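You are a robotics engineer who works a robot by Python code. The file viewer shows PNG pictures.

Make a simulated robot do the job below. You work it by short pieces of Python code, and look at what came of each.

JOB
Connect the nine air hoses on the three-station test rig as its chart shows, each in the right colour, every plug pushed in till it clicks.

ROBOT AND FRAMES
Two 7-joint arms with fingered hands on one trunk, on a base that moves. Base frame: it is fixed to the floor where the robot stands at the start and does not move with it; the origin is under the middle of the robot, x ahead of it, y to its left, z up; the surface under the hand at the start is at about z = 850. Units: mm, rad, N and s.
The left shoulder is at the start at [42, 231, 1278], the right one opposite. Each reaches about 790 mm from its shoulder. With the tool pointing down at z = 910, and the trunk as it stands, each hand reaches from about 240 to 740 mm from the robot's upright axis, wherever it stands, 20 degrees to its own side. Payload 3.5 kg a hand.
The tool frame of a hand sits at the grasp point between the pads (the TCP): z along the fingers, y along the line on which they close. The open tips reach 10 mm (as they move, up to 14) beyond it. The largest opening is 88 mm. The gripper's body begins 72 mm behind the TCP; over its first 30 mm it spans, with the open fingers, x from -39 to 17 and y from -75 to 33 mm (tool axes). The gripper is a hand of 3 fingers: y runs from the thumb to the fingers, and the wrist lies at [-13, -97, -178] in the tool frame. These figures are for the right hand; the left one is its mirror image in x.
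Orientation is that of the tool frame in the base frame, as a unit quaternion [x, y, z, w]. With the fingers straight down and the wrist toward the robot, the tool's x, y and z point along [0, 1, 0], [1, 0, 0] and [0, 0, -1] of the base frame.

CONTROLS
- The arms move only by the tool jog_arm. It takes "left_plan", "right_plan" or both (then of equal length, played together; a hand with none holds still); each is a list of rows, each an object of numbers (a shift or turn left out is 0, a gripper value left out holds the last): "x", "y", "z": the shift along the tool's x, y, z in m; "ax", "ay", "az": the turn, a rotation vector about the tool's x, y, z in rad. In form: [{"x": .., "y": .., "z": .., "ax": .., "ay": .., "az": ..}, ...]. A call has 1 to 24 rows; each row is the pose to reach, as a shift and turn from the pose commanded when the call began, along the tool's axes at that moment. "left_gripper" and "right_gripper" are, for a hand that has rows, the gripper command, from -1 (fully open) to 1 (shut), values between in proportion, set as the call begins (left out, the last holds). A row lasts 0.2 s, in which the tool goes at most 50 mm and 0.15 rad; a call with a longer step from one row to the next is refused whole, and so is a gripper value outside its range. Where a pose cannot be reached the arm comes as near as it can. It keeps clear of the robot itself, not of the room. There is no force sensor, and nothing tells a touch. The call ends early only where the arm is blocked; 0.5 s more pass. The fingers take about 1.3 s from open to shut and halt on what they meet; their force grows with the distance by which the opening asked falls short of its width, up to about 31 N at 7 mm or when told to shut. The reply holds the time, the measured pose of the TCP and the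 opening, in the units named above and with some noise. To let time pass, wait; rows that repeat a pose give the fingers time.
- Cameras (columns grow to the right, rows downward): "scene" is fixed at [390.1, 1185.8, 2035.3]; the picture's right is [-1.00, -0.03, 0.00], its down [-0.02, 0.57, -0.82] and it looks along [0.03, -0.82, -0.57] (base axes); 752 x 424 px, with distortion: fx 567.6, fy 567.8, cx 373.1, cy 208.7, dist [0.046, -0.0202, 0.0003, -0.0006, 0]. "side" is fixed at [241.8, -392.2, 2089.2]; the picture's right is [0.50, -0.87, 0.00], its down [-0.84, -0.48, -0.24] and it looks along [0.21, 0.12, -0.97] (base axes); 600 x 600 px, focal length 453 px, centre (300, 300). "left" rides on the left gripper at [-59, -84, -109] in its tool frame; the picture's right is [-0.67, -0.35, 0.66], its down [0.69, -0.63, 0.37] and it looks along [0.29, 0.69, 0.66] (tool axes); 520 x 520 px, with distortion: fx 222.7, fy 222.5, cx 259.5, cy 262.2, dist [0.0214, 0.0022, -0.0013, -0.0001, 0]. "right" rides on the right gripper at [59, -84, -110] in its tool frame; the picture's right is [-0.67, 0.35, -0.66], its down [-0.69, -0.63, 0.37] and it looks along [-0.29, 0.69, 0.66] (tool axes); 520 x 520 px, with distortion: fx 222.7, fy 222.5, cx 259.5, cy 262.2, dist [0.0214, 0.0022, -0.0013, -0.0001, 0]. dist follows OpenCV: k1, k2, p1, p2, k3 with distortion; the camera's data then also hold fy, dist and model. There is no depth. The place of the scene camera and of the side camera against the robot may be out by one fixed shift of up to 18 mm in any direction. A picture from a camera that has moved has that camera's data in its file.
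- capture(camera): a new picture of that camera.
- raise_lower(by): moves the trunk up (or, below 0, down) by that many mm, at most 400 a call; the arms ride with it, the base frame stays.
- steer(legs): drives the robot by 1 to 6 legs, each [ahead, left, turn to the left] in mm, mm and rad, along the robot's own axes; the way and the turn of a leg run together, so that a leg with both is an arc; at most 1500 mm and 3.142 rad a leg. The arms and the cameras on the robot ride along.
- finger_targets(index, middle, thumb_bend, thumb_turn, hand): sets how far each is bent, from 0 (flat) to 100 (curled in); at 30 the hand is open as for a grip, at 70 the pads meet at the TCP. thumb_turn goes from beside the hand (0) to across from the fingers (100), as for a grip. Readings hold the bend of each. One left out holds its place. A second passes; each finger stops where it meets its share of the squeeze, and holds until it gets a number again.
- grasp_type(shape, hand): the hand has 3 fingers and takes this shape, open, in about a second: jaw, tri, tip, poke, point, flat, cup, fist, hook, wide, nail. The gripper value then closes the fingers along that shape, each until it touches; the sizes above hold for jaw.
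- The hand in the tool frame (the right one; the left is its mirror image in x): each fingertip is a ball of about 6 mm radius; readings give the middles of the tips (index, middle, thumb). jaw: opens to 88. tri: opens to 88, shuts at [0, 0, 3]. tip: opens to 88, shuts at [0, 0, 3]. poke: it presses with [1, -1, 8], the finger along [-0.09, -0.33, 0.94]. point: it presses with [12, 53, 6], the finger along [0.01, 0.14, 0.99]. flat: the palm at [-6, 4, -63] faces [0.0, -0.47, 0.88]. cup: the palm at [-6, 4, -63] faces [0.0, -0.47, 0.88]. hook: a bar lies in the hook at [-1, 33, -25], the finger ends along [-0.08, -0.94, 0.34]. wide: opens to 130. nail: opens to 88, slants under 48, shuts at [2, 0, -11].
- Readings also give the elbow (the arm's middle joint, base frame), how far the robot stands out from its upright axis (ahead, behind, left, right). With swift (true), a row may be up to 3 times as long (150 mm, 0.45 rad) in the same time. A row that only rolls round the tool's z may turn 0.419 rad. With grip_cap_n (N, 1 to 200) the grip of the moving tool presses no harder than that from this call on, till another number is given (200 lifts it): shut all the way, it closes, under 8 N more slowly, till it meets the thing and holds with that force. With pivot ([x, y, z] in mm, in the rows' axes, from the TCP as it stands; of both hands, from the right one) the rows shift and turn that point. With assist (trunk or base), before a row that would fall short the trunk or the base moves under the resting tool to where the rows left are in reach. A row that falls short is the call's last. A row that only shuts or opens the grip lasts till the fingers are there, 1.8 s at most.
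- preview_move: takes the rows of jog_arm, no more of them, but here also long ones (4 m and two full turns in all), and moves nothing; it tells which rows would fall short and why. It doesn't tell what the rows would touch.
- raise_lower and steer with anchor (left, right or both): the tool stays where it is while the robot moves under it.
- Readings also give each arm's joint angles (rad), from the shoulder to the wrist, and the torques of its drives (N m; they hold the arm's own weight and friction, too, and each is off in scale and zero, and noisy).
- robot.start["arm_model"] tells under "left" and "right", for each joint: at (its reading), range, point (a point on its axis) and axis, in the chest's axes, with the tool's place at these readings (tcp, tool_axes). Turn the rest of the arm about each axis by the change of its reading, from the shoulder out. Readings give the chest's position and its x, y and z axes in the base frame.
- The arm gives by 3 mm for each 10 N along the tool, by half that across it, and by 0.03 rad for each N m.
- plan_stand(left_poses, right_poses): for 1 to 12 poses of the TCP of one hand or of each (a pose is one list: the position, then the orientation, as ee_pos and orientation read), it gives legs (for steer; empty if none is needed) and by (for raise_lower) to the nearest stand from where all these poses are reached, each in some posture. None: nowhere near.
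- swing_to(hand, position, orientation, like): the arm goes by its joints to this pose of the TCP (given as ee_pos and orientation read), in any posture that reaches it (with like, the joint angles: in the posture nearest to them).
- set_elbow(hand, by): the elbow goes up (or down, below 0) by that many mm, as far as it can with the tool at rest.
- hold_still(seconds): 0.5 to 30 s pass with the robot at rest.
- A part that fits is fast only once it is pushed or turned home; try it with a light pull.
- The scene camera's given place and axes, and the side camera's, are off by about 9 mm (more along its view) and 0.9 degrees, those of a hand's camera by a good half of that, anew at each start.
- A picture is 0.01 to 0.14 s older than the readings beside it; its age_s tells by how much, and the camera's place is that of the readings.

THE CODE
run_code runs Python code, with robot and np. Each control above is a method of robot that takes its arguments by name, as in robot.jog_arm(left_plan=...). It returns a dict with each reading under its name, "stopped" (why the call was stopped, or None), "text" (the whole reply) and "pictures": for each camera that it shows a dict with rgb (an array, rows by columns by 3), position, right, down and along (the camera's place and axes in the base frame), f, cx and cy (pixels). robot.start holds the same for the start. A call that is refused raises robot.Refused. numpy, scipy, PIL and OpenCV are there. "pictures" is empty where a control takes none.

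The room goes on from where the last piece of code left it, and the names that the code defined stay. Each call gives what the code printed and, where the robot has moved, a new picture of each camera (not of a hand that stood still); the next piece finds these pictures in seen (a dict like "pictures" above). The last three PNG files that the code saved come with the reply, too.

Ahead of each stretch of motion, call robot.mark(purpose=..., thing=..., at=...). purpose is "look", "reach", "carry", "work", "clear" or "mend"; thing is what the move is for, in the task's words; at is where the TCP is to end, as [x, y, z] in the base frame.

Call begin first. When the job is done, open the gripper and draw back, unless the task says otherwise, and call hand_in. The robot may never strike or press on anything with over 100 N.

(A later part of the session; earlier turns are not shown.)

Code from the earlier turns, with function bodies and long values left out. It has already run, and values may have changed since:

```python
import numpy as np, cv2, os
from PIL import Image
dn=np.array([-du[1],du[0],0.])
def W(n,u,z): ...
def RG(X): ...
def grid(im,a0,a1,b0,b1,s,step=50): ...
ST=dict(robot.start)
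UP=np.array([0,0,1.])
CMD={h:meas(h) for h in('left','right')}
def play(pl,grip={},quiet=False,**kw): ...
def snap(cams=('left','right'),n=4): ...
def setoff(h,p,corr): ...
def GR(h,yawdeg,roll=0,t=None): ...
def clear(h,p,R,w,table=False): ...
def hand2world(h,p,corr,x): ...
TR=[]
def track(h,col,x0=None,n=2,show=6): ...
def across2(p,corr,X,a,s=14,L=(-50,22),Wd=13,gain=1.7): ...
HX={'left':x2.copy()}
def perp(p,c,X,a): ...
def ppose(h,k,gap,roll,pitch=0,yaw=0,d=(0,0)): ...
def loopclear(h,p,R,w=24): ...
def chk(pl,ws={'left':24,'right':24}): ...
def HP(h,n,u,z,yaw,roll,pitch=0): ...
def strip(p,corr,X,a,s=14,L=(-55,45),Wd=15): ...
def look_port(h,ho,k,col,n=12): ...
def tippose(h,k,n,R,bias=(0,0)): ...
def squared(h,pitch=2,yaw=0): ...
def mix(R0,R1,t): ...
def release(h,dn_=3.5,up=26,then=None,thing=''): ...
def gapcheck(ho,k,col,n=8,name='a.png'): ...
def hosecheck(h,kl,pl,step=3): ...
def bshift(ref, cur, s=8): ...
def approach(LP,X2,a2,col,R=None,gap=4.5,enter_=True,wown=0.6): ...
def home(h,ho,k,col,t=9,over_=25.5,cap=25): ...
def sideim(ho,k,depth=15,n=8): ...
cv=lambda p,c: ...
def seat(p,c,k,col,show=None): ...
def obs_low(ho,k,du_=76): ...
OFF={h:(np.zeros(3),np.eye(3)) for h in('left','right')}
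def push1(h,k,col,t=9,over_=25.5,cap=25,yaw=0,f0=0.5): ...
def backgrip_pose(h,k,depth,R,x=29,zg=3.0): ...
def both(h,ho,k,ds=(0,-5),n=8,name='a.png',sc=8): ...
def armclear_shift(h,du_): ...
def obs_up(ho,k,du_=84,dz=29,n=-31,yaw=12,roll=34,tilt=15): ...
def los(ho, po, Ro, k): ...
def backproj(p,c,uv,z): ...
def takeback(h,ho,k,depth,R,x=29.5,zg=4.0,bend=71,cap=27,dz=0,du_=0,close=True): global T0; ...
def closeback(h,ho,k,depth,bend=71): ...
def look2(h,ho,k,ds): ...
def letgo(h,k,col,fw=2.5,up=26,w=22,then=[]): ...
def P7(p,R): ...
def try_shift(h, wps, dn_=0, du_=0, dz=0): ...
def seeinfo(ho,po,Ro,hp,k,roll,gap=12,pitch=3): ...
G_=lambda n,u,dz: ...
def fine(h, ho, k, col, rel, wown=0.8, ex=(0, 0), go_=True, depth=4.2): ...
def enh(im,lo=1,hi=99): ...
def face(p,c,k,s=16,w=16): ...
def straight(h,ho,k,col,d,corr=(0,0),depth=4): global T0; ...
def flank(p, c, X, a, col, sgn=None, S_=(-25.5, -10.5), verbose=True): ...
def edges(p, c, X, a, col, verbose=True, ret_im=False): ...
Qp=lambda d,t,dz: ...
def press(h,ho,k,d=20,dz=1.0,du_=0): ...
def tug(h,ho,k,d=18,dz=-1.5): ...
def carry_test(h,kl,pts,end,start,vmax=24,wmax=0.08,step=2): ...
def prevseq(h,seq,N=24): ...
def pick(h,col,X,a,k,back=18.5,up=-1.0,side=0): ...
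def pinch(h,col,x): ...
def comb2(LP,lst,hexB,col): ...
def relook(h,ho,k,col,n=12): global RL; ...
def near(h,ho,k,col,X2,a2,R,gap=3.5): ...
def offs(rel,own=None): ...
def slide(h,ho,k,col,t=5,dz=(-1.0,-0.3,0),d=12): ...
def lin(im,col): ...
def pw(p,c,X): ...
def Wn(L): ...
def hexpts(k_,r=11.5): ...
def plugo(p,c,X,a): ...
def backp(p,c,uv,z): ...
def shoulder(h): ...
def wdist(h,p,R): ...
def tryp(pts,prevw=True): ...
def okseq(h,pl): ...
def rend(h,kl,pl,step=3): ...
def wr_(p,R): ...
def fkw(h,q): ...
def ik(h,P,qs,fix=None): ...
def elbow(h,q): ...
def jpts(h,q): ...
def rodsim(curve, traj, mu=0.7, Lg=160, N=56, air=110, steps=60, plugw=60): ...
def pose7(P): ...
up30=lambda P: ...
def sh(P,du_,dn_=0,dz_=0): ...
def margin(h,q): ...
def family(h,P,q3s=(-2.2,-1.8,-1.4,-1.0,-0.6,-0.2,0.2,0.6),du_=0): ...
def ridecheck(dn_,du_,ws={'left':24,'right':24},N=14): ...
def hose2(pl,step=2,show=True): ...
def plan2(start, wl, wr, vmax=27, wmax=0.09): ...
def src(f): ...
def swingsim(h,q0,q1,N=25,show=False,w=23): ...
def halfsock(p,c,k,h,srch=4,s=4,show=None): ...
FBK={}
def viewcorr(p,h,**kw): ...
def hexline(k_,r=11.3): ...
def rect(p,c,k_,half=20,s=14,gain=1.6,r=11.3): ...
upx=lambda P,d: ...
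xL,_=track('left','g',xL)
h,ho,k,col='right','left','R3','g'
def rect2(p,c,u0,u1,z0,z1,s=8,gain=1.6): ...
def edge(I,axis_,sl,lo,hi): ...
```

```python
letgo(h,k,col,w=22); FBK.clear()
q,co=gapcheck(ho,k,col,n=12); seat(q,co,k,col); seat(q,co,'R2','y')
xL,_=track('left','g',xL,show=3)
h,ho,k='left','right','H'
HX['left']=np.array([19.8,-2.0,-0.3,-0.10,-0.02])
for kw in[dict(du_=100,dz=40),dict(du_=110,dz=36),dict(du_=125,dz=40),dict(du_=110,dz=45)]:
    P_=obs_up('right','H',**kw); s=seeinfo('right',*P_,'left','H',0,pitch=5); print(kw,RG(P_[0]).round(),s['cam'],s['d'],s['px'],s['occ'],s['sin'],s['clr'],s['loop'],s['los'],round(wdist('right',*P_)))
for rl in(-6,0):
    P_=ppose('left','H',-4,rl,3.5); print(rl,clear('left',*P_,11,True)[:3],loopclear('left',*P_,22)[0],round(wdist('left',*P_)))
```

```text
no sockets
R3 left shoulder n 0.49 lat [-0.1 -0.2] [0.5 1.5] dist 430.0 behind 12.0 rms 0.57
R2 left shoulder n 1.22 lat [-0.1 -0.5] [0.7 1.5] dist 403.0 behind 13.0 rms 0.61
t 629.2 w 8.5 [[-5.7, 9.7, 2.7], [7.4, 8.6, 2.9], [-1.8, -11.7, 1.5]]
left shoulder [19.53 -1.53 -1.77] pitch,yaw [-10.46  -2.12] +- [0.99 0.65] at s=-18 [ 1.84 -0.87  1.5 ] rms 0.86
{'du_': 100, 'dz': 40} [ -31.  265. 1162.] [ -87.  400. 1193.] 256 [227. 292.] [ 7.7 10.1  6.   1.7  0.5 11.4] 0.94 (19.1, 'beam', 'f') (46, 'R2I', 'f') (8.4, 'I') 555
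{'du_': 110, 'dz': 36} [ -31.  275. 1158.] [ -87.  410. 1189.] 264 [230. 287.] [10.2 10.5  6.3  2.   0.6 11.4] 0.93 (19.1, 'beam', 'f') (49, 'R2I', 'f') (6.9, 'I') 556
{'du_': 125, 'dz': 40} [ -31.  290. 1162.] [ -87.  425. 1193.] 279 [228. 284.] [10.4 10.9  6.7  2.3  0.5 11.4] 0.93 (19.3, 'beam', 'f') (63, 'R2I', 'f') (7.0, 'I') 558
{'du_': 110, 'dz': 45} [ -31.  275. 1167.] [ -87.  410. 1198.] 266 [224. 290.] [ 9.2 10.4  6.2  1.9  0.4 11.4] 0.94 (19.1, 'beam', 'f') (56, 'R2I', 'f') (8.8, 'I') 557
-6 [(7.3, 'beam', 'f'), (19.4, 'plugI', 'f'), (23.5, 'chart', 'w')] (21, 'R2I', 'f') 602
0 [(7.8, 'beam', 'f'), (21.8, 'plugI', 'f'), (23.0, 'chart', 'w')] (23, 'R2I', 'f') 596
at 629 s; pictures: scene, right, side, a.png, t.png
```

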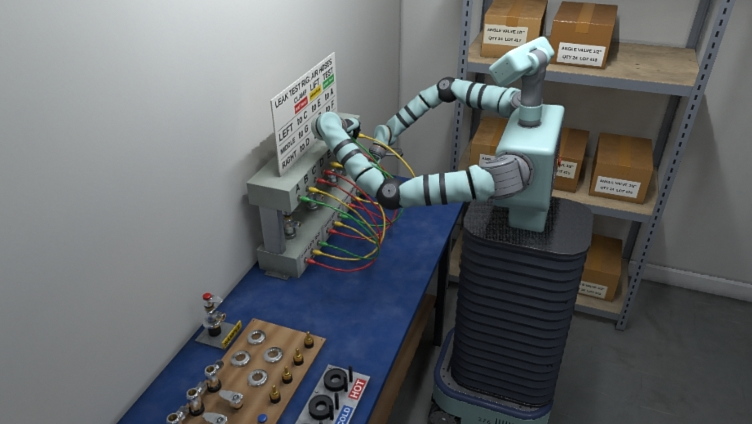

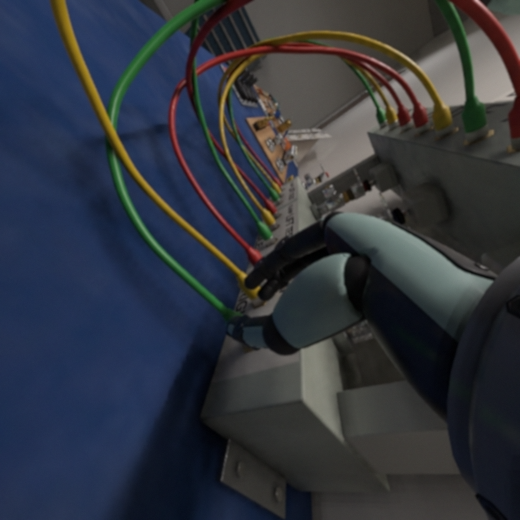

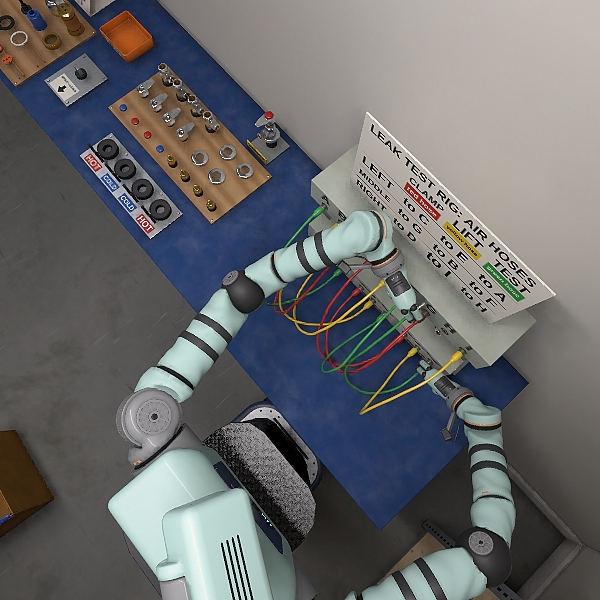

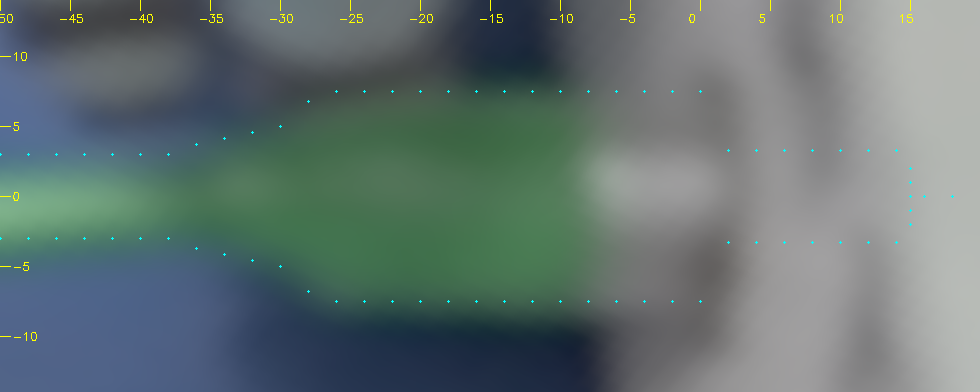

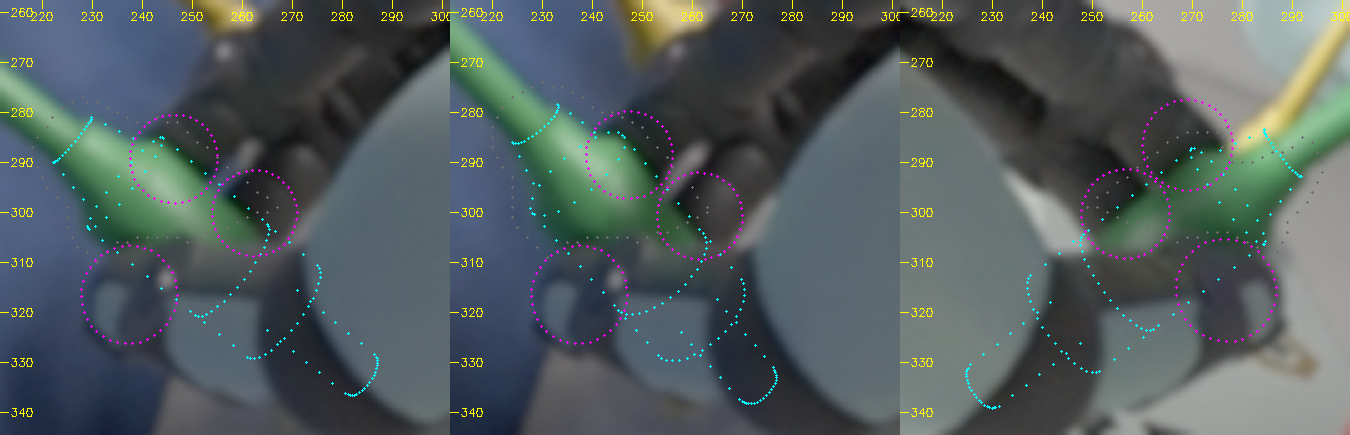

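```python
HX['left']=np.array([19.7,-1.7,-1.0,-0.13,-0.03])
OB=obs_up('right','H',du_=110,dz=38)
OFF['right']=(np.zeros(3),np.eye(3)); OFF['left']=(np.zeros(3),np.eye(3))
wr=[(W(-48,262,975),GR('right',0,18,10)),(W(-48,288,1075),GR('right',4,25,12)),(W(-40,284,1138),GR('right',9,31,14)),OB]
wl=[HP('left',-31,122,1181,-5,19,20),HP('left',-33,156,1170,-2,9,16),HP('left',-31,165,1141,0,3,10),ppose('left','H',12,0,5.5)]
pa=plan2(CMD,wl,wr,vmax=32,wmax=0.09); print(len(pa['left'])); chk(pa,{'left':11,'right':23}); print(okseq('left',pa['left']+[ppose('left','H',-4,0,3.5)]),okseq('right',pa['right']))
for hh in pa:
    q=np.array(ST[hh+'_joint angles'])
    for i,x in enumerate(pa[hh]):
        q,e=ik(hh,x,q)
        if i%3==0 or i==len(pa[hh])-1: print('  ',hh,i,q.round(2),round(e,1),elbow(hh,q).round())
```

```text
11
left least clearance ((21.9, 'plugI', 'f'), 10) of 11
right least clearance ((19.0, 'beam', 'f'), 10) of 11
hand gap 54.9
left loops ((28, 'M1G', 't'), 10)
right loops ((41, 'R2I', 'f'), 7)
OK OK
   left 0 [ 1.28  0.56 -0.42  1.13  2.4  -1.75 -0.69] 0.0 [-273. -171. 1172.]
   left 3 [ 1.37  0.53 -0.54  1.16  2.26 -1.69 -0.49] 0.0 [-265. -152. 1193.]
   left 6 [ 1.46  0.48 -0.65  1.12  2.17 -1.69 -0.34] 0.0 [-259. -126. 1212.]
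   left 9 [ 1.52  0.38 -0.74  0.9   2.2  -1.78 -0.27] 0.0 [-256.  -90. 1220.]
   left 10 [ 1.53  0.36 -0.74  0.84  2.22 -1.8  -0.28] 0.0 [-256.  -83. 1221.]
   right 0 [ 1.59  0.71 -2.08  1.14  0.06  0.77  0.85] 0.0 [-270.  476. 1237.]
   right 3 [ 1.71  0.9  -2.08  1.29  0.04  0.87  0.84] 0.0 [-292.  517. 1285.]
   right 6 [ 1.8   1.01 -2.05  1.28 -0.02  1.09  0.81] 0.0 [-310.  536. 1315.]
   right 9 [ 1.82  0.96 -1.99  1.09 -0.06  1.37  0.75] 0.0 [-303.  522. 1320.]
   right 10 [ 1.81  0.94 -1.98  1.05 -0.06  1.41  0.74] 0.0 [-300.  517. 1318.]
at 629 s; pictures: scene, side
```

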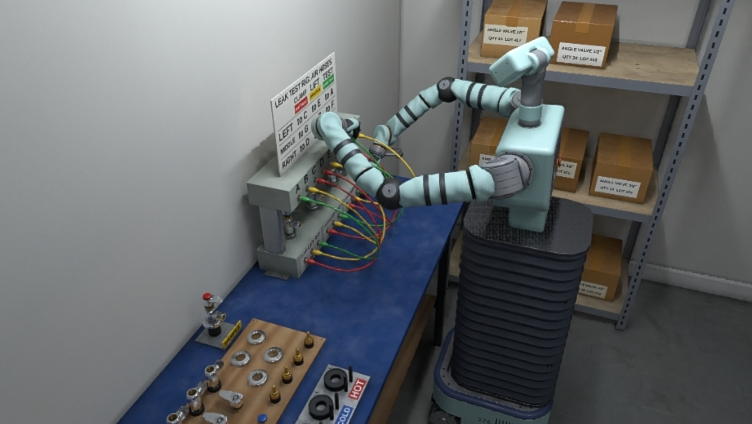

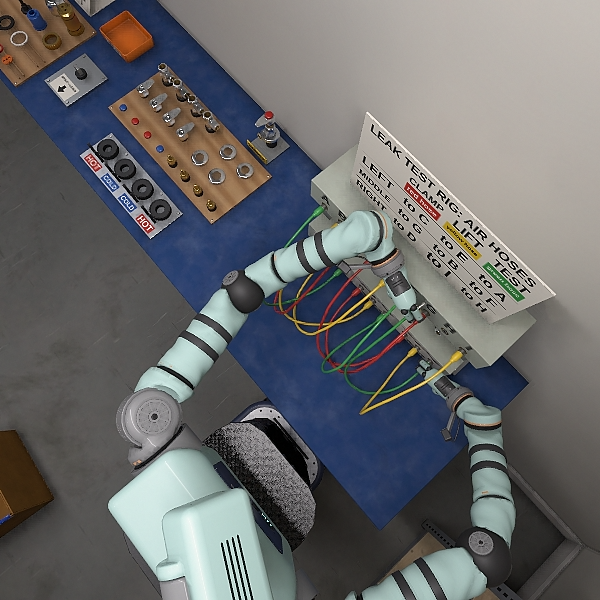

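```python
robot.mark(purpose='carry',thing='green hose plug to port H',at=[float(v) for v in pa['left'][-1][0]])
play(pa)
LP=look_port(h,ho,k,col,n=16); print(ST['left_fingertips'])
p=LP['S']['left']; Image.fromarray(np.hstack([rect(p,LP['c'],'G',gain=2.0),rect(p,LP['c'],'H',gain=2.0)])).save('b.png')
```

```text
left nuz [ -44.5  164.5 1121.8] err [ 2.2 -1.6  1.1] rot(mrad) [-4.  8. -3.] w 8.1 q [1.522, 0.374, -0.74, 0.871, 2.224, -1.799, -0.279] elbow [-257.  -85. 1222.]
right nuz [ -30.3  275.3 1161.3] err [0.7 0.3 0.9] rot(mrad) [-1.  2.  1.] w 22.5 q [1.817, 0.955, -1.965, 1.077, -0.066, 1.386, 0.759] elbow [-306.  522. 1320.]
clock 632.6 chest [-616.7  150.1 1219.6]
no sockets
no sockets
left actual [ -44.02  164.71 1121.48] off [ 2.67 -1.4   0.81] [-2.21  7.06 -2.2 ]
tip [  -9.34  163.68 1123.49] port [ 165.  1122.4] axis [0.1 5.9]
left shoulder [20.87 -1.65 -0.47] pitch,yaw [-10.53  -1.69] +- [0.51 0.17] at s=-18 [ 3.18 -1.12  2.82] rms 0.59
own-perp change at tip 0.15 e [-0.06  0.81  0.58] cross e [ 0.1   0.29 -0.95]
[[-4.2, 9.3, 2.7], [7.4, 8.6, 2.9], [0.5, -12.4, 2.2]]
at 633 s; pictures: scene, right, left, side, a.png, b.png
```

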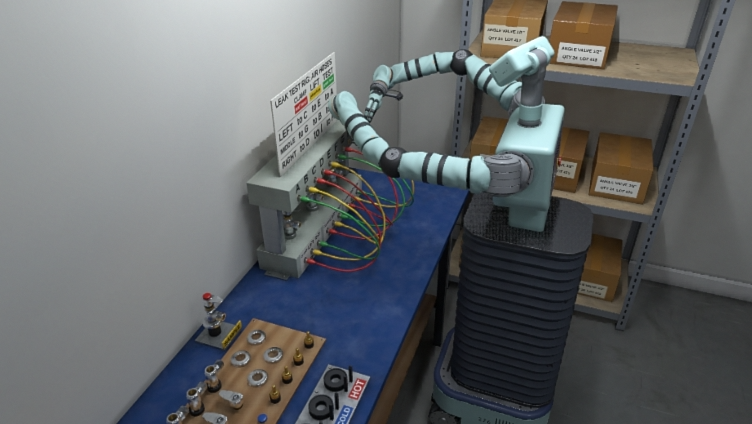

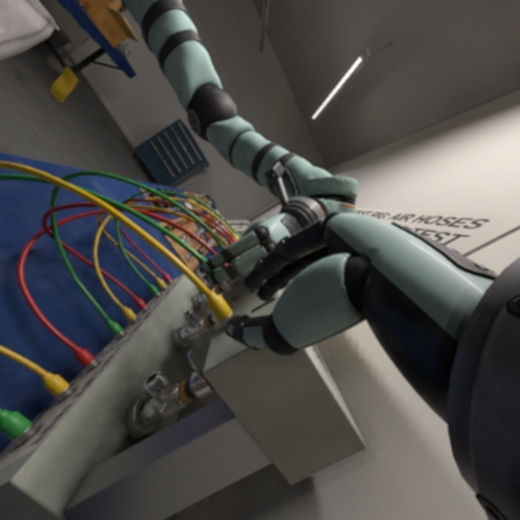

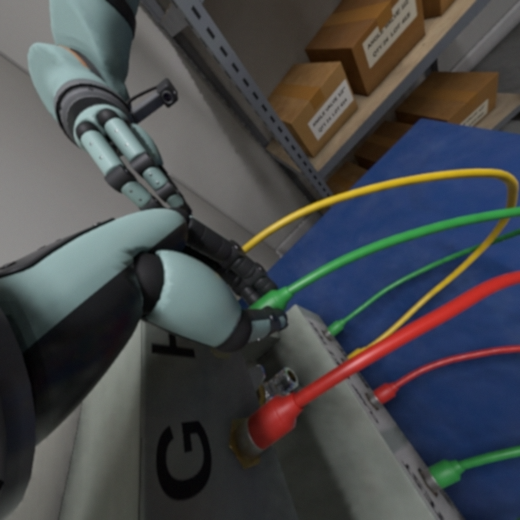

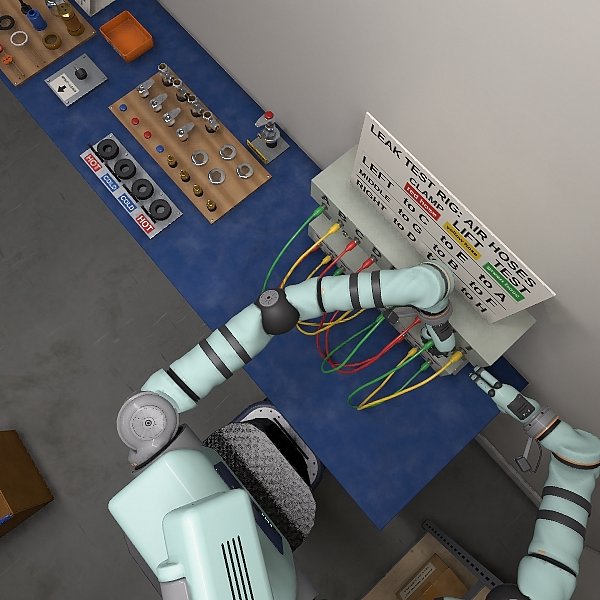

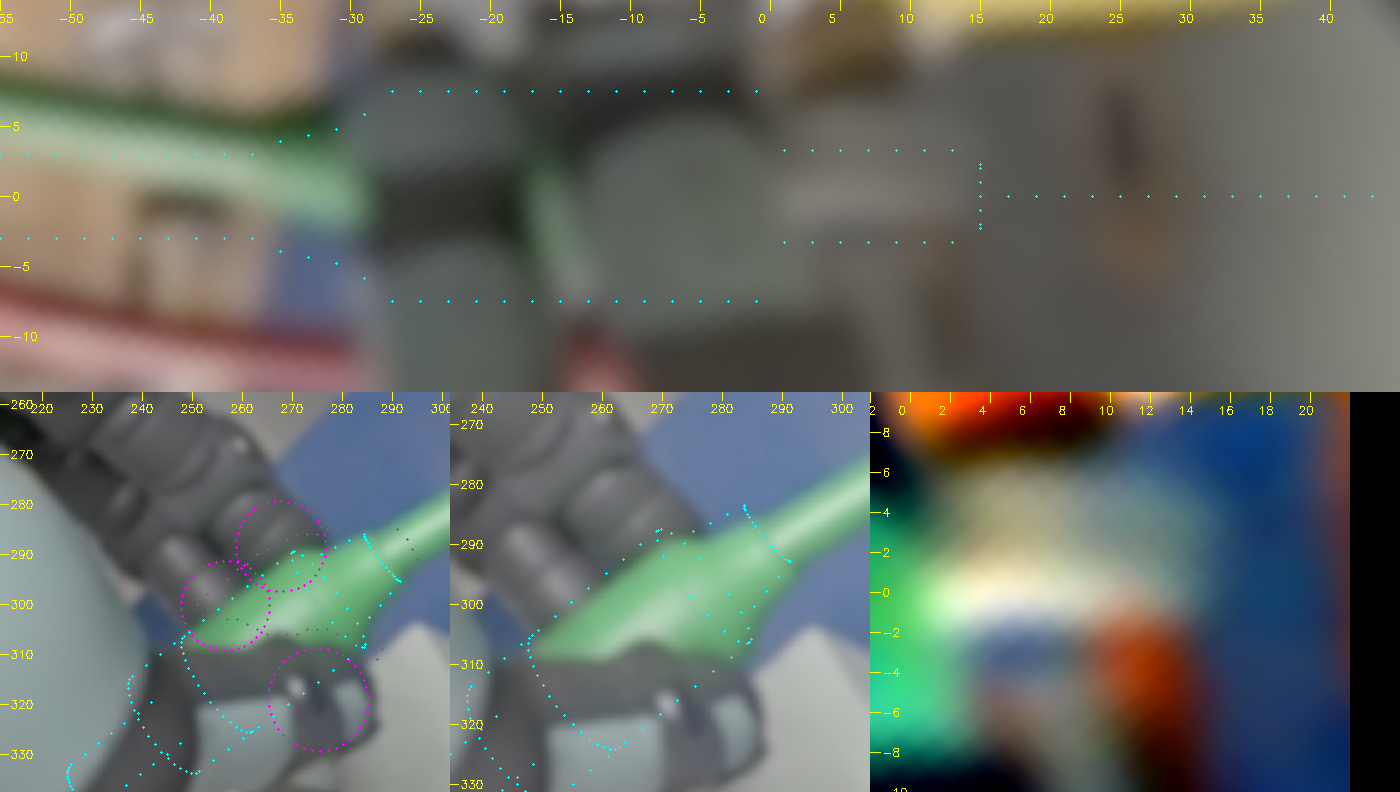

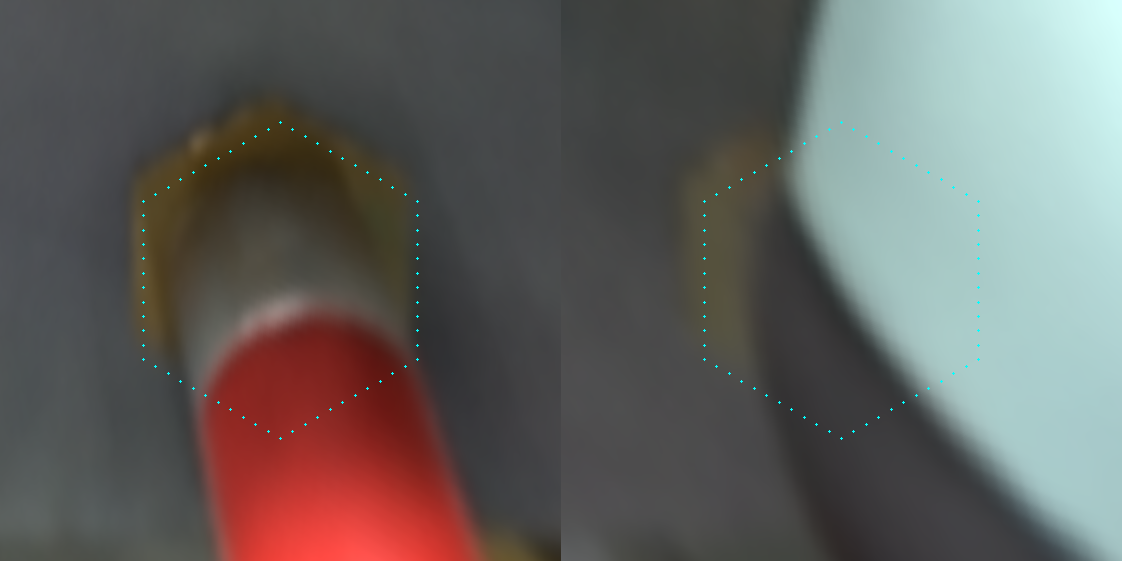

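```python
FBK['left']=-1.8*dn+0.5*UP
c,_=viewcorr(p,'left'); LP['c']=c; setoff(h,p,c)
X_,a_=LP['X'],LP['a']; e_=perp(LP['S'][ho],LP['co'],X_,a_); dB=-(FBK['left']@e_); print('B shift',dB)
LP['X'],LP['a']=hand2world(h,p,c,HX[h])
X2,a2=comb2(LP,[(-33,2.4+dB),(10,2.4+dB)],4.5+dB,col)
for pt in(3,4,5):
    R=squared(h,pt,0); print(pt,clear(h,*tippose(h,k,4.5,R),9)[:3],round(wdist(h,*tippose(h,k,4.5,R))))
Image.fromarray(np.vstack([across2(LP['S'][ho],LP['co'],X2,a2,s=14,L=(-55,45),Wd=14)])).save('a.png')
Image.fromarray(np.hstack([rect(p,c,'G',gain=2.0),rect(p,c,'H',gain=2.0),rect(LP['S'][ho],LP['co'],'H',gain=2.0)])).save('b.png')
```

```text
no sockets
left actual [ -45.82  164.71 1121.98] off [ 0.87 -1.4   1.31] [-2.21  7.06 -2.2 ]
B shift 0.6524753285227998
socket predicted 2.95 seen 5.1524753285228
relief mid [0.1  0.12 0.11 0.11 0.19] half [3.9 4.1 4.3 4.4 4.8] flank [-0.05 -0.02 -0.   -0.02 -0.    0.02  0.01 -0.02 -0.05 -0.09 -0.09 -0.04  0.02  0.12  0.23] w [1. 1. 1. 1. 1. 1. 1. 1. 1. 1. 1. 1. 1. 1. 1.]
  flank only: slope 0.5 tip 0.26 | all: slope -0.2 at -20 0.02 tip -0.08 (toward fingers)
HX [20.7  -1.7  -0.24] [-8.   0.2] tip [ -10.19  164.21 1123.35] axis [2.  6.5]
3 [(4.9, 'beam', 'f'), (16.9, 'chart', 'w'), (23.0, 'plugI', 'f')] 601
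4 [(5.9, 'beam', 'f'), (20.0, 'chart', 'w'), (22.9, 'plugI', 'f')] 598
5 [(6.8, 'beam', 'f'), (22.8, 'plugI', 'f'), (23.1, 'chart', 'w')] 595
at 633 s; pictures: a.png, b.png
```

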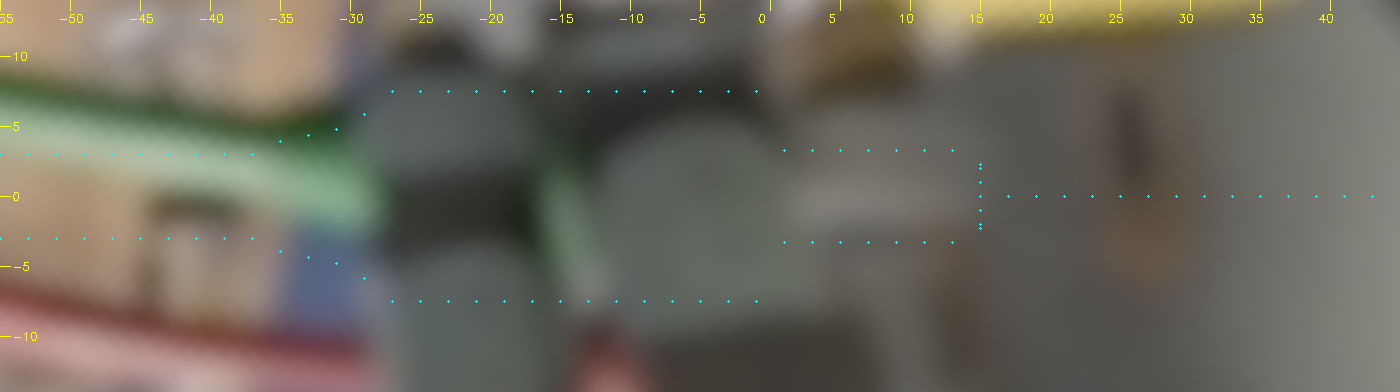

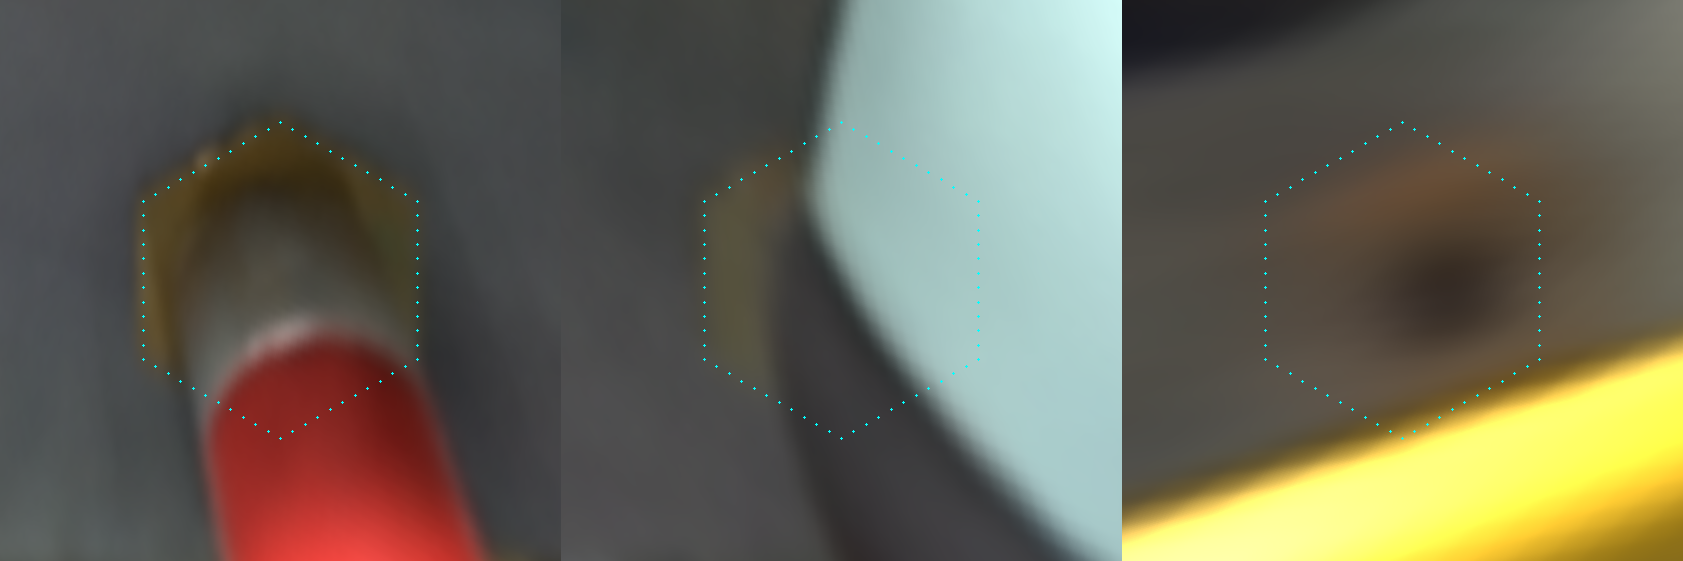

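```python
FBK['right']=-2.15*e_
near(h,ho,k,col,X2,a2,squared(h,3.5,0))
p=RL['S']['left']; Image.fromarray(np.hstack([rect(p,RL['c'],'G',gain=2.0),rect(p,RL['c'],'H',gain=2.0)])).save('t.png')
```

```text
[(-0.1, 'beam', 'f'), (13.0, 'chart', 'w'), (23.0, 'plugI', 'f')]
no sockets
no sockets
left actual [ -40.31  168.67 1121.7 ] off [-0.32  0.51  0.09] [-1.83  4.44 -1.9 ]
left shoulder [20.69 -1.65 -0.38] pitch,yaw [-7.92  0.17] +- [0.46 0.17] at s=-18 [ 2.86 -1.7   2.1 ] rms 0.57
relief mid [0.03 0.04 0.04 0.04 0.13] half [4.  4.1 4.3 4.5 4.8] flank [-0.07 -0.05 -0.03 -0.02 -0.02 -0.02 -0.02 -0.04 -0.09 -0.13 -0.11 -0.04  0.03  0.11  0.24] w [1. 1. 1. 1. 1. 1. 1. 1. 1. 1. 1. 1. 1. 1. 1.]
  flank only: slope 0.6 tip 0.3 | all: slope -0.0 at -20 -0.0 tip -0.01 (toward fingers)
model tip [  -4.69  166.89 1121.13] axis [-0.   3.4] model cross 1.81 toward fingers: edges 0.93 colour fit 0.92 e_f [-0.03  0.83  0.56] e_cross [ 0.06  0.3  -0.95] []
at 634 s; pictures: scene, left, side, b.png, a.png, t.png
```

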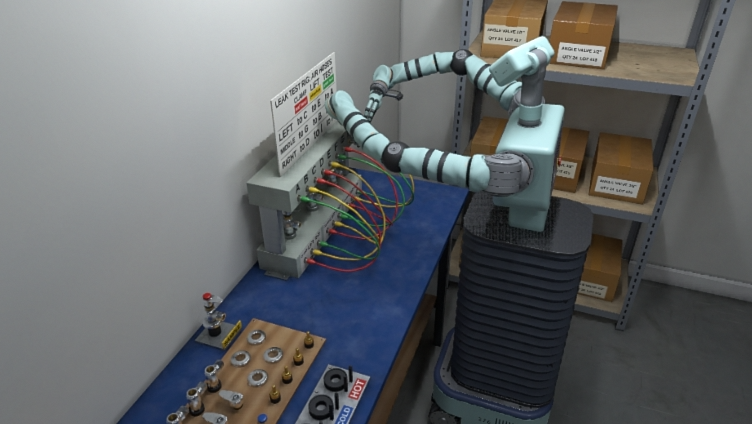

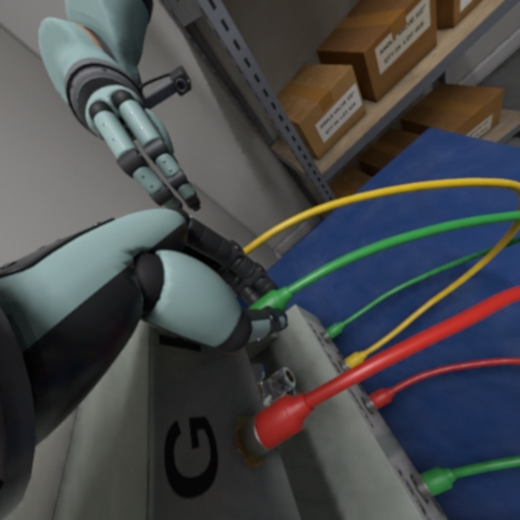

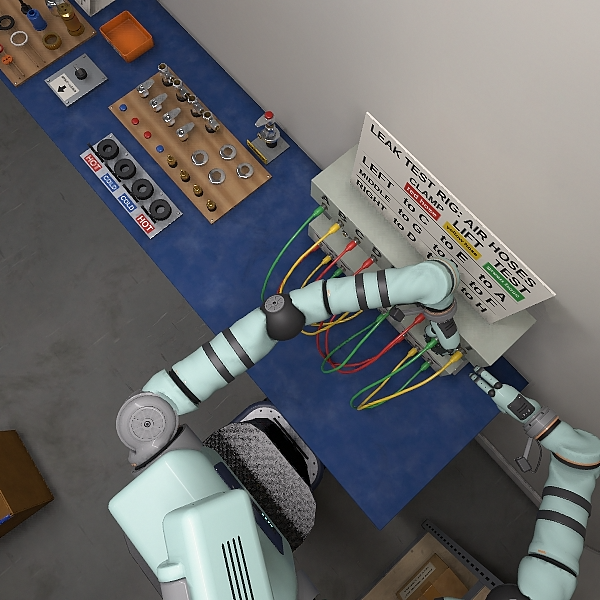

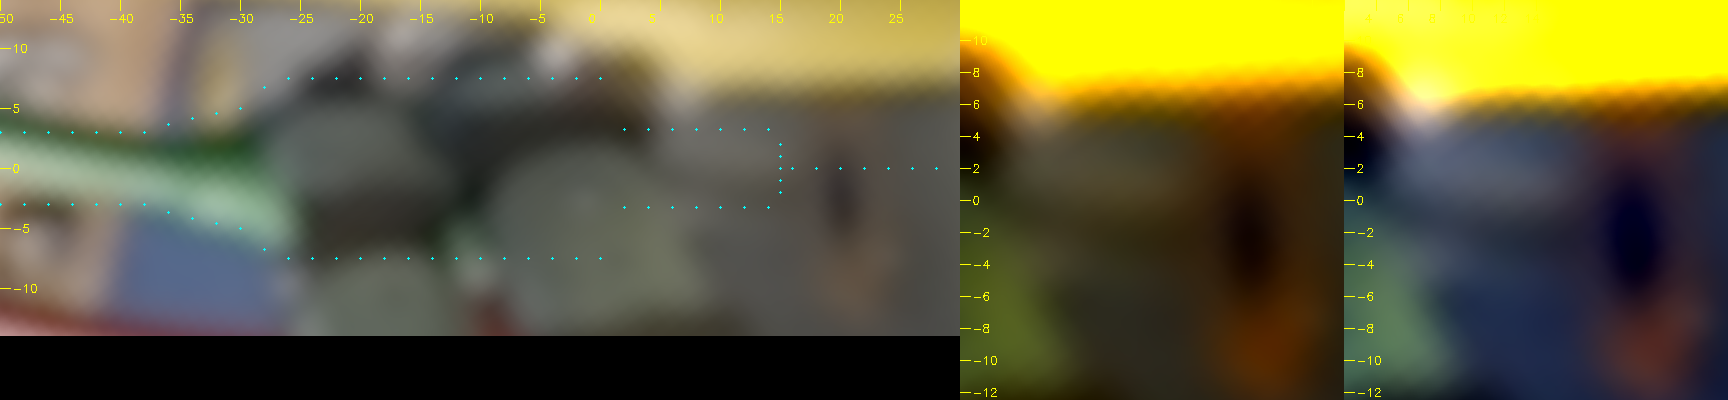

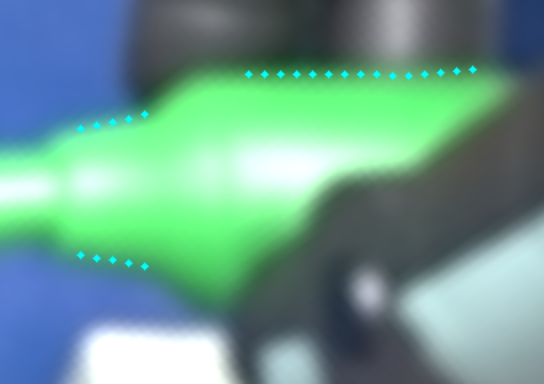

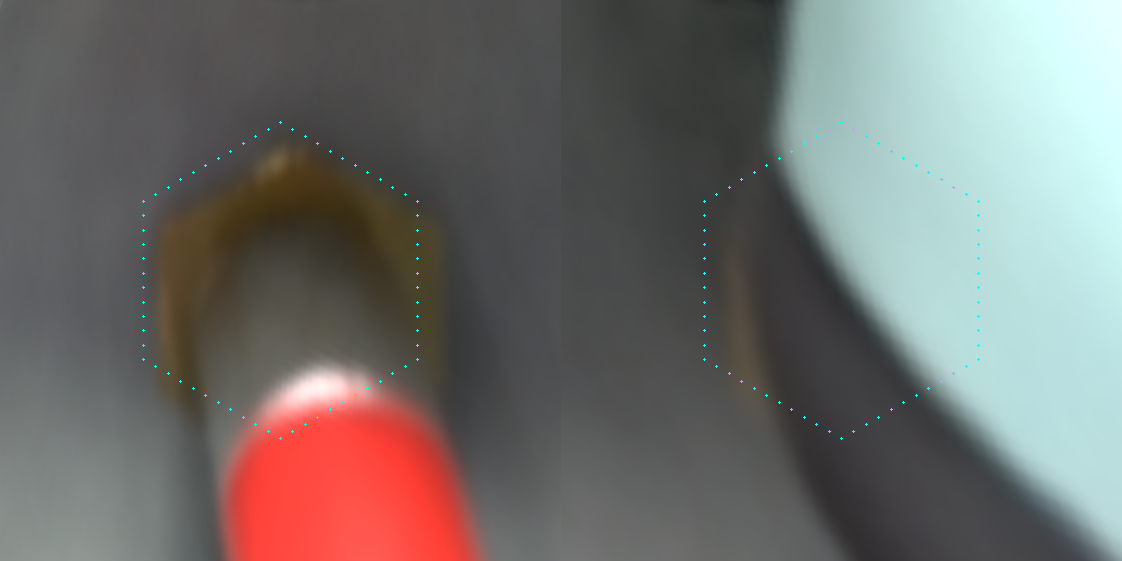

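```python
q=snap(('right',),30)['right']; co,_=viewcorr(q,'right',verbose=False); Xw,aw=hand2world(h,RL['S'][h],RL['c'],HX[h])
st=strip(q,co,Xw,aw,24,(0,28),10).astype(float); g=st.mean(2)
G=np.clip((g-60)/(115-60),0,1)*255
Image.fromarray(np.hstack([grid(np.repeat(G[...,None],3,2).astype(np.uint8),0,28,10,-10,24,2),grid(np.clip((st-50)*3.2,0,255).astype(np.uint8),0,28,10,-10,24,2)])).save('b.png')
for s0,s1 in((8,11),(11,14),(14,16.5),(19.5,21)): print(s0,s1,[(int(B),int(g[int((10-B)*24),int(s0*24):int(s1*24)].mean())) for B in range(7,-9,-1)])
```

```text
no sockets
8 11 [(7, 106), (6, 77), (5, 60), (4, 55), (3, 55), (2, 55), (1, 52), (0, 47), (-1, 41), (-2, 40), (-3, 42), (-4, 43), (-5, 40), (-6, 37), (-7, 36), (-8, 38)]
11 14 [(7, 89), (6, 58), (5, 46), (4, 47), (3, 49), (2, 52), (1, 51), (0, 46), (-1, 39), (-2, 35), (-3, 35), (-4, 37), (-5, 37), (-6, 36), (-7, 35), (-8, 35)]
14 16.5 [(7, 87), (6, 55), (5, 42), (4, 41), (3, 43), (2, 44), (1, 44), (0, 40), (-1, 35), (-2, 31), (-3, 31), (-4, 33), (-5, 34), (-6, 34), (-7, 34), (-8, 34)]
19.5 21 [(7, 70), (6, 43), (5, 35), (4, 35), (3, 33), (2, 29), (1, 25), (0, 22), (-1, 19), (-2, 16), (-3, 16), (-4, 17), (-5, 21), (-6, 26), (-7, 30), (-8, 34)]
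at 634 s; pictures: b.png
```

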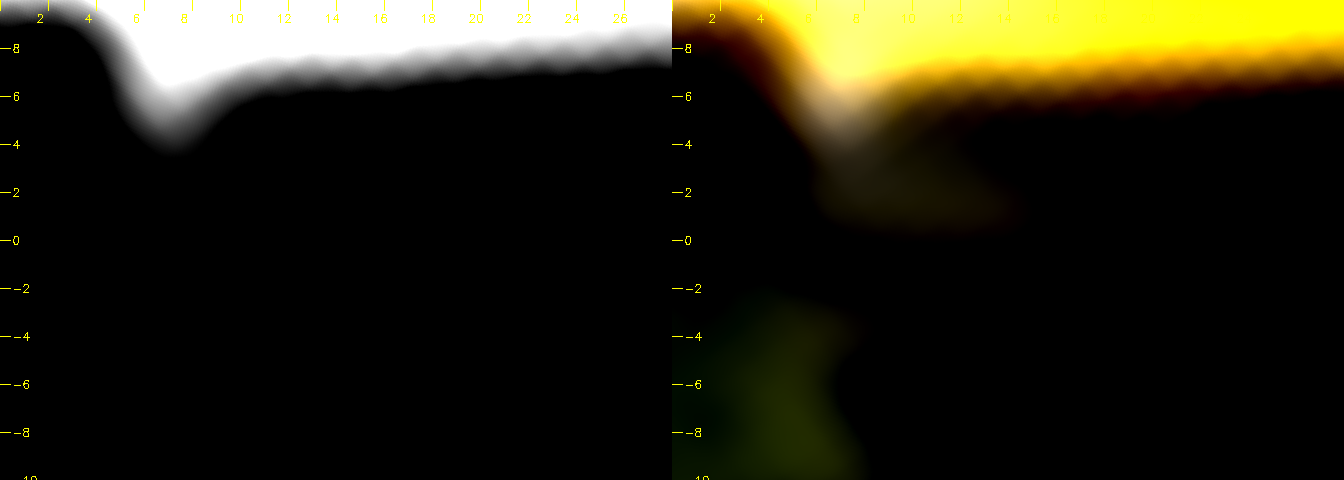

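```python
o=offs(1.6,0.7); print(o); TR.clear(); FBK['left']=FBK['left']+1.2*dn
r=straight(h,ho,k,col,7.2,-o*0.85)
```

```text
[ 1.64 -1.17]
no sockets
left shoulder [19.95 -1.6  -0.39] pitch,yaw [-8.43  0.15] +- [0.47 0.17] at s=-18 [ 2.14 -1.65  2.25] rms 0.6
hand pushes (n,u,z) [ 4.36 -0.92  0.62] res [ 0.11 -0.74  0.64 -0.38 -0.04 -0.06 -0.04]
TCP [ -34.4  167.  1124.4] lag [-1.3 -0.3  1.7] depth 0.6 tip [ 165.3 1124.2] w 8.1 [[-5.3, 8.8, 3.2], [7.4, 8.6, 2.9], [0.5, -12.4, 2.2]]
no sockets
at 635 s; pictures: scene, left, side, t.png, a.png
```

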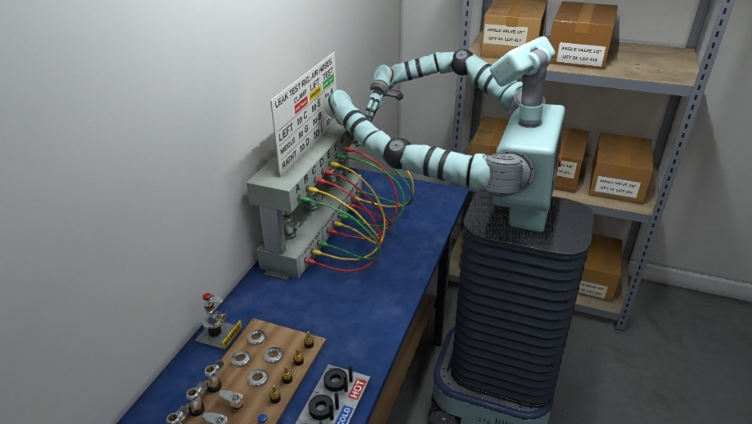

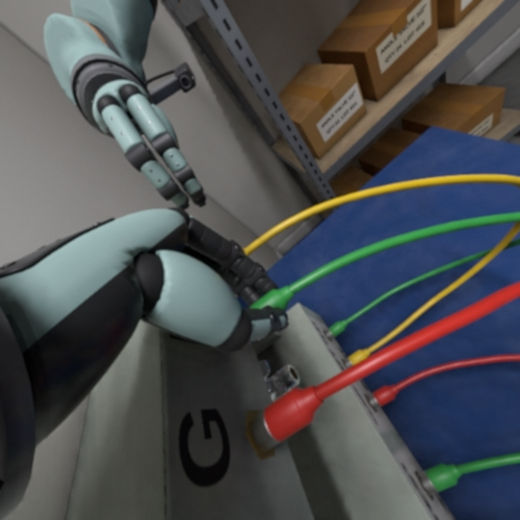

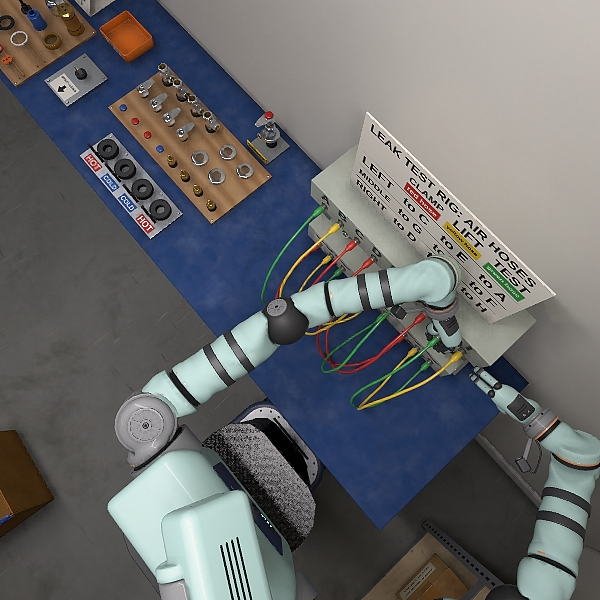

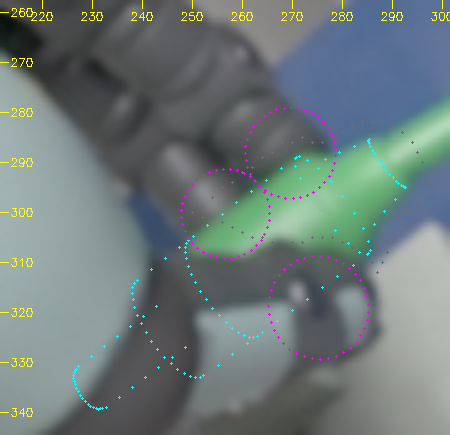

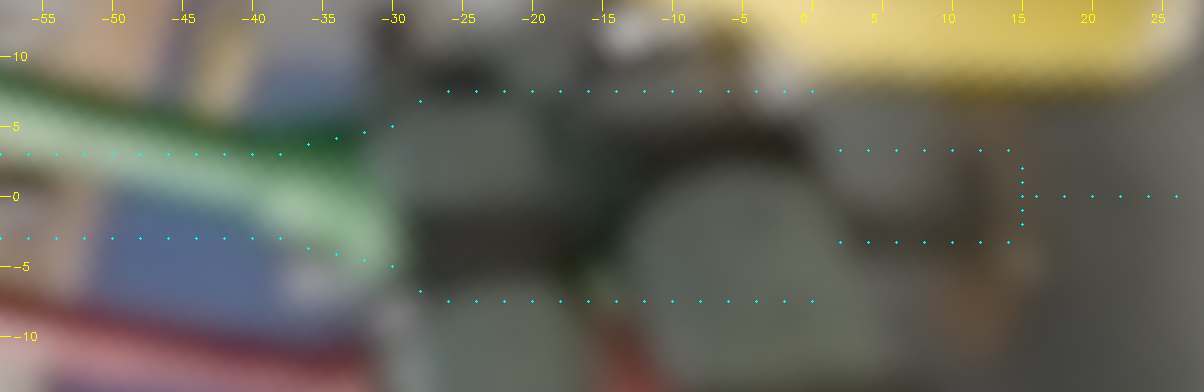

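```python
OFFs=OFF[h]; relook(h,ho,k,col,n=24)
p=RL['S']['left']; Image.fromarray(np.hstack([rect(p,RL['c'],'G',gain=2.0),rect(RL['S']['right'],RL['co'],'H',gain=2.5)])).save('t.png')
Xw,aw=hand2world(h,RL['S'][h],RL['c'],HX[h]); st=strip(RL['S']['right'],RL['co'],Xw,aw,24,(0,28),10).astype(float); g=st.mean(2)
for s0,s1 in((6,8),(8,10),(10,12),(12,14),(14,16),(16,18)): print(s0,s1,[(int(B),int(g[int((10-B)*24),int(s0*24):int(s1*24)].mean())) for B in range(7,-10,-1)])
```

```text
no sockets
no sockets
left actual [ -34.37  166.95 1124.39] off [-1.58  0.19  1.79] [-2.17  5.62 -3.76]
left shoulder [19.85 -1.61 -0.43] pitch,yaw [-8.39  0.21] +- [0.48 0.17] at s=-18 [ 2.05 -1.68  2.2 ] rms 0.6
relief mid [-0.05 -0.02 -0.01 -0.    0.07] half [4.  4.1 4.3 4.5 4.8] flank [-0.07 -0.06 -0.03 -0.02 -0.    0.03  0.05  0.03 -0.02 -0.06 -0.06 -0.01  0.06  0.14  0.23] w [1. 1. 1. 1. 1. 1. 1. 1. 1. 1. 1. 1. 1. 1. 1.]
  flank only: slope 0.7 tip 0.41 | all: slope 0.3 at -20 0.01 tip 0.17 (toward fingers)
model tip [   0.68  165.25 1123.83] axis [0.1 3.4] model cross -1.25 toward fingers: edges 1.24 colour fit 1.28 e_f [-0.04  0.83  0.56] e_cross [ 0.06  0.29 -0.95] []
6 8 [(7, 52), (6, 53), (5, 53), (4, 53), (3, 52), (2, 50), (1, 43), (0, 33), (-1, 25), (-2, 24), (-3, 29), (-4, 37), (-5, 45), (-6, 49), (-7, 49), (-8, 50), (-9, 50)]
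8 10 [(7, 48), (6, 49), (5, 49), (4, 49), (3, 49), (2, 47), (1, 41), (0, 33), (-1, 25), (-2, 23), (-3, 27), (-4, 34), (-5, 40), (-6, 43), (-7, 43), (-8, 42), (-9, 43)]
10 12 [(7, 43), (6, 44), (5, 43), (4, 41), (3, 40), (2, 38), (1, 34), (0, 28), (-1, 23), (-2, 22), (-3, 26), (-4, 31), (-5, 37), (-6, 39), (-7, 38), (-8, 37), (-9, 36)]
12 14 [(7, 37), (6, 38), (5, 35), (4, 32), (3, 29), (2, 28), (1, 26), (0, 22), (-1, 19), (-2, 19), (-3, 23), (-4, 29), (-5, 34), (-6, 36), (-7, 36), (-8, 36), (-9, 35)]
14 16 [(7, 36), (6, 36), (5, 34), (4, 30), (3, 26), (2, 24), (1, 22), (0, 21), (-1, 20), (-2, 21), (-3, 23), (-4, 26), (-5, 30), (-6, 32), (-7, 34), (-8, 34), (-9, 34)]
16 18 [(7, 34), (6, 35), (5, 34), (4, 34), (3, 32), (2, 31), (1, 30), (0, 29), (-1, 29), (-2, 31), (-3, 33), (-4, 33), (-5, 31), (-6, 30), (-7, 30), (-8, 30), (-9, 30)]
at 635 s; pictures: b.png, a.png, t.png
```

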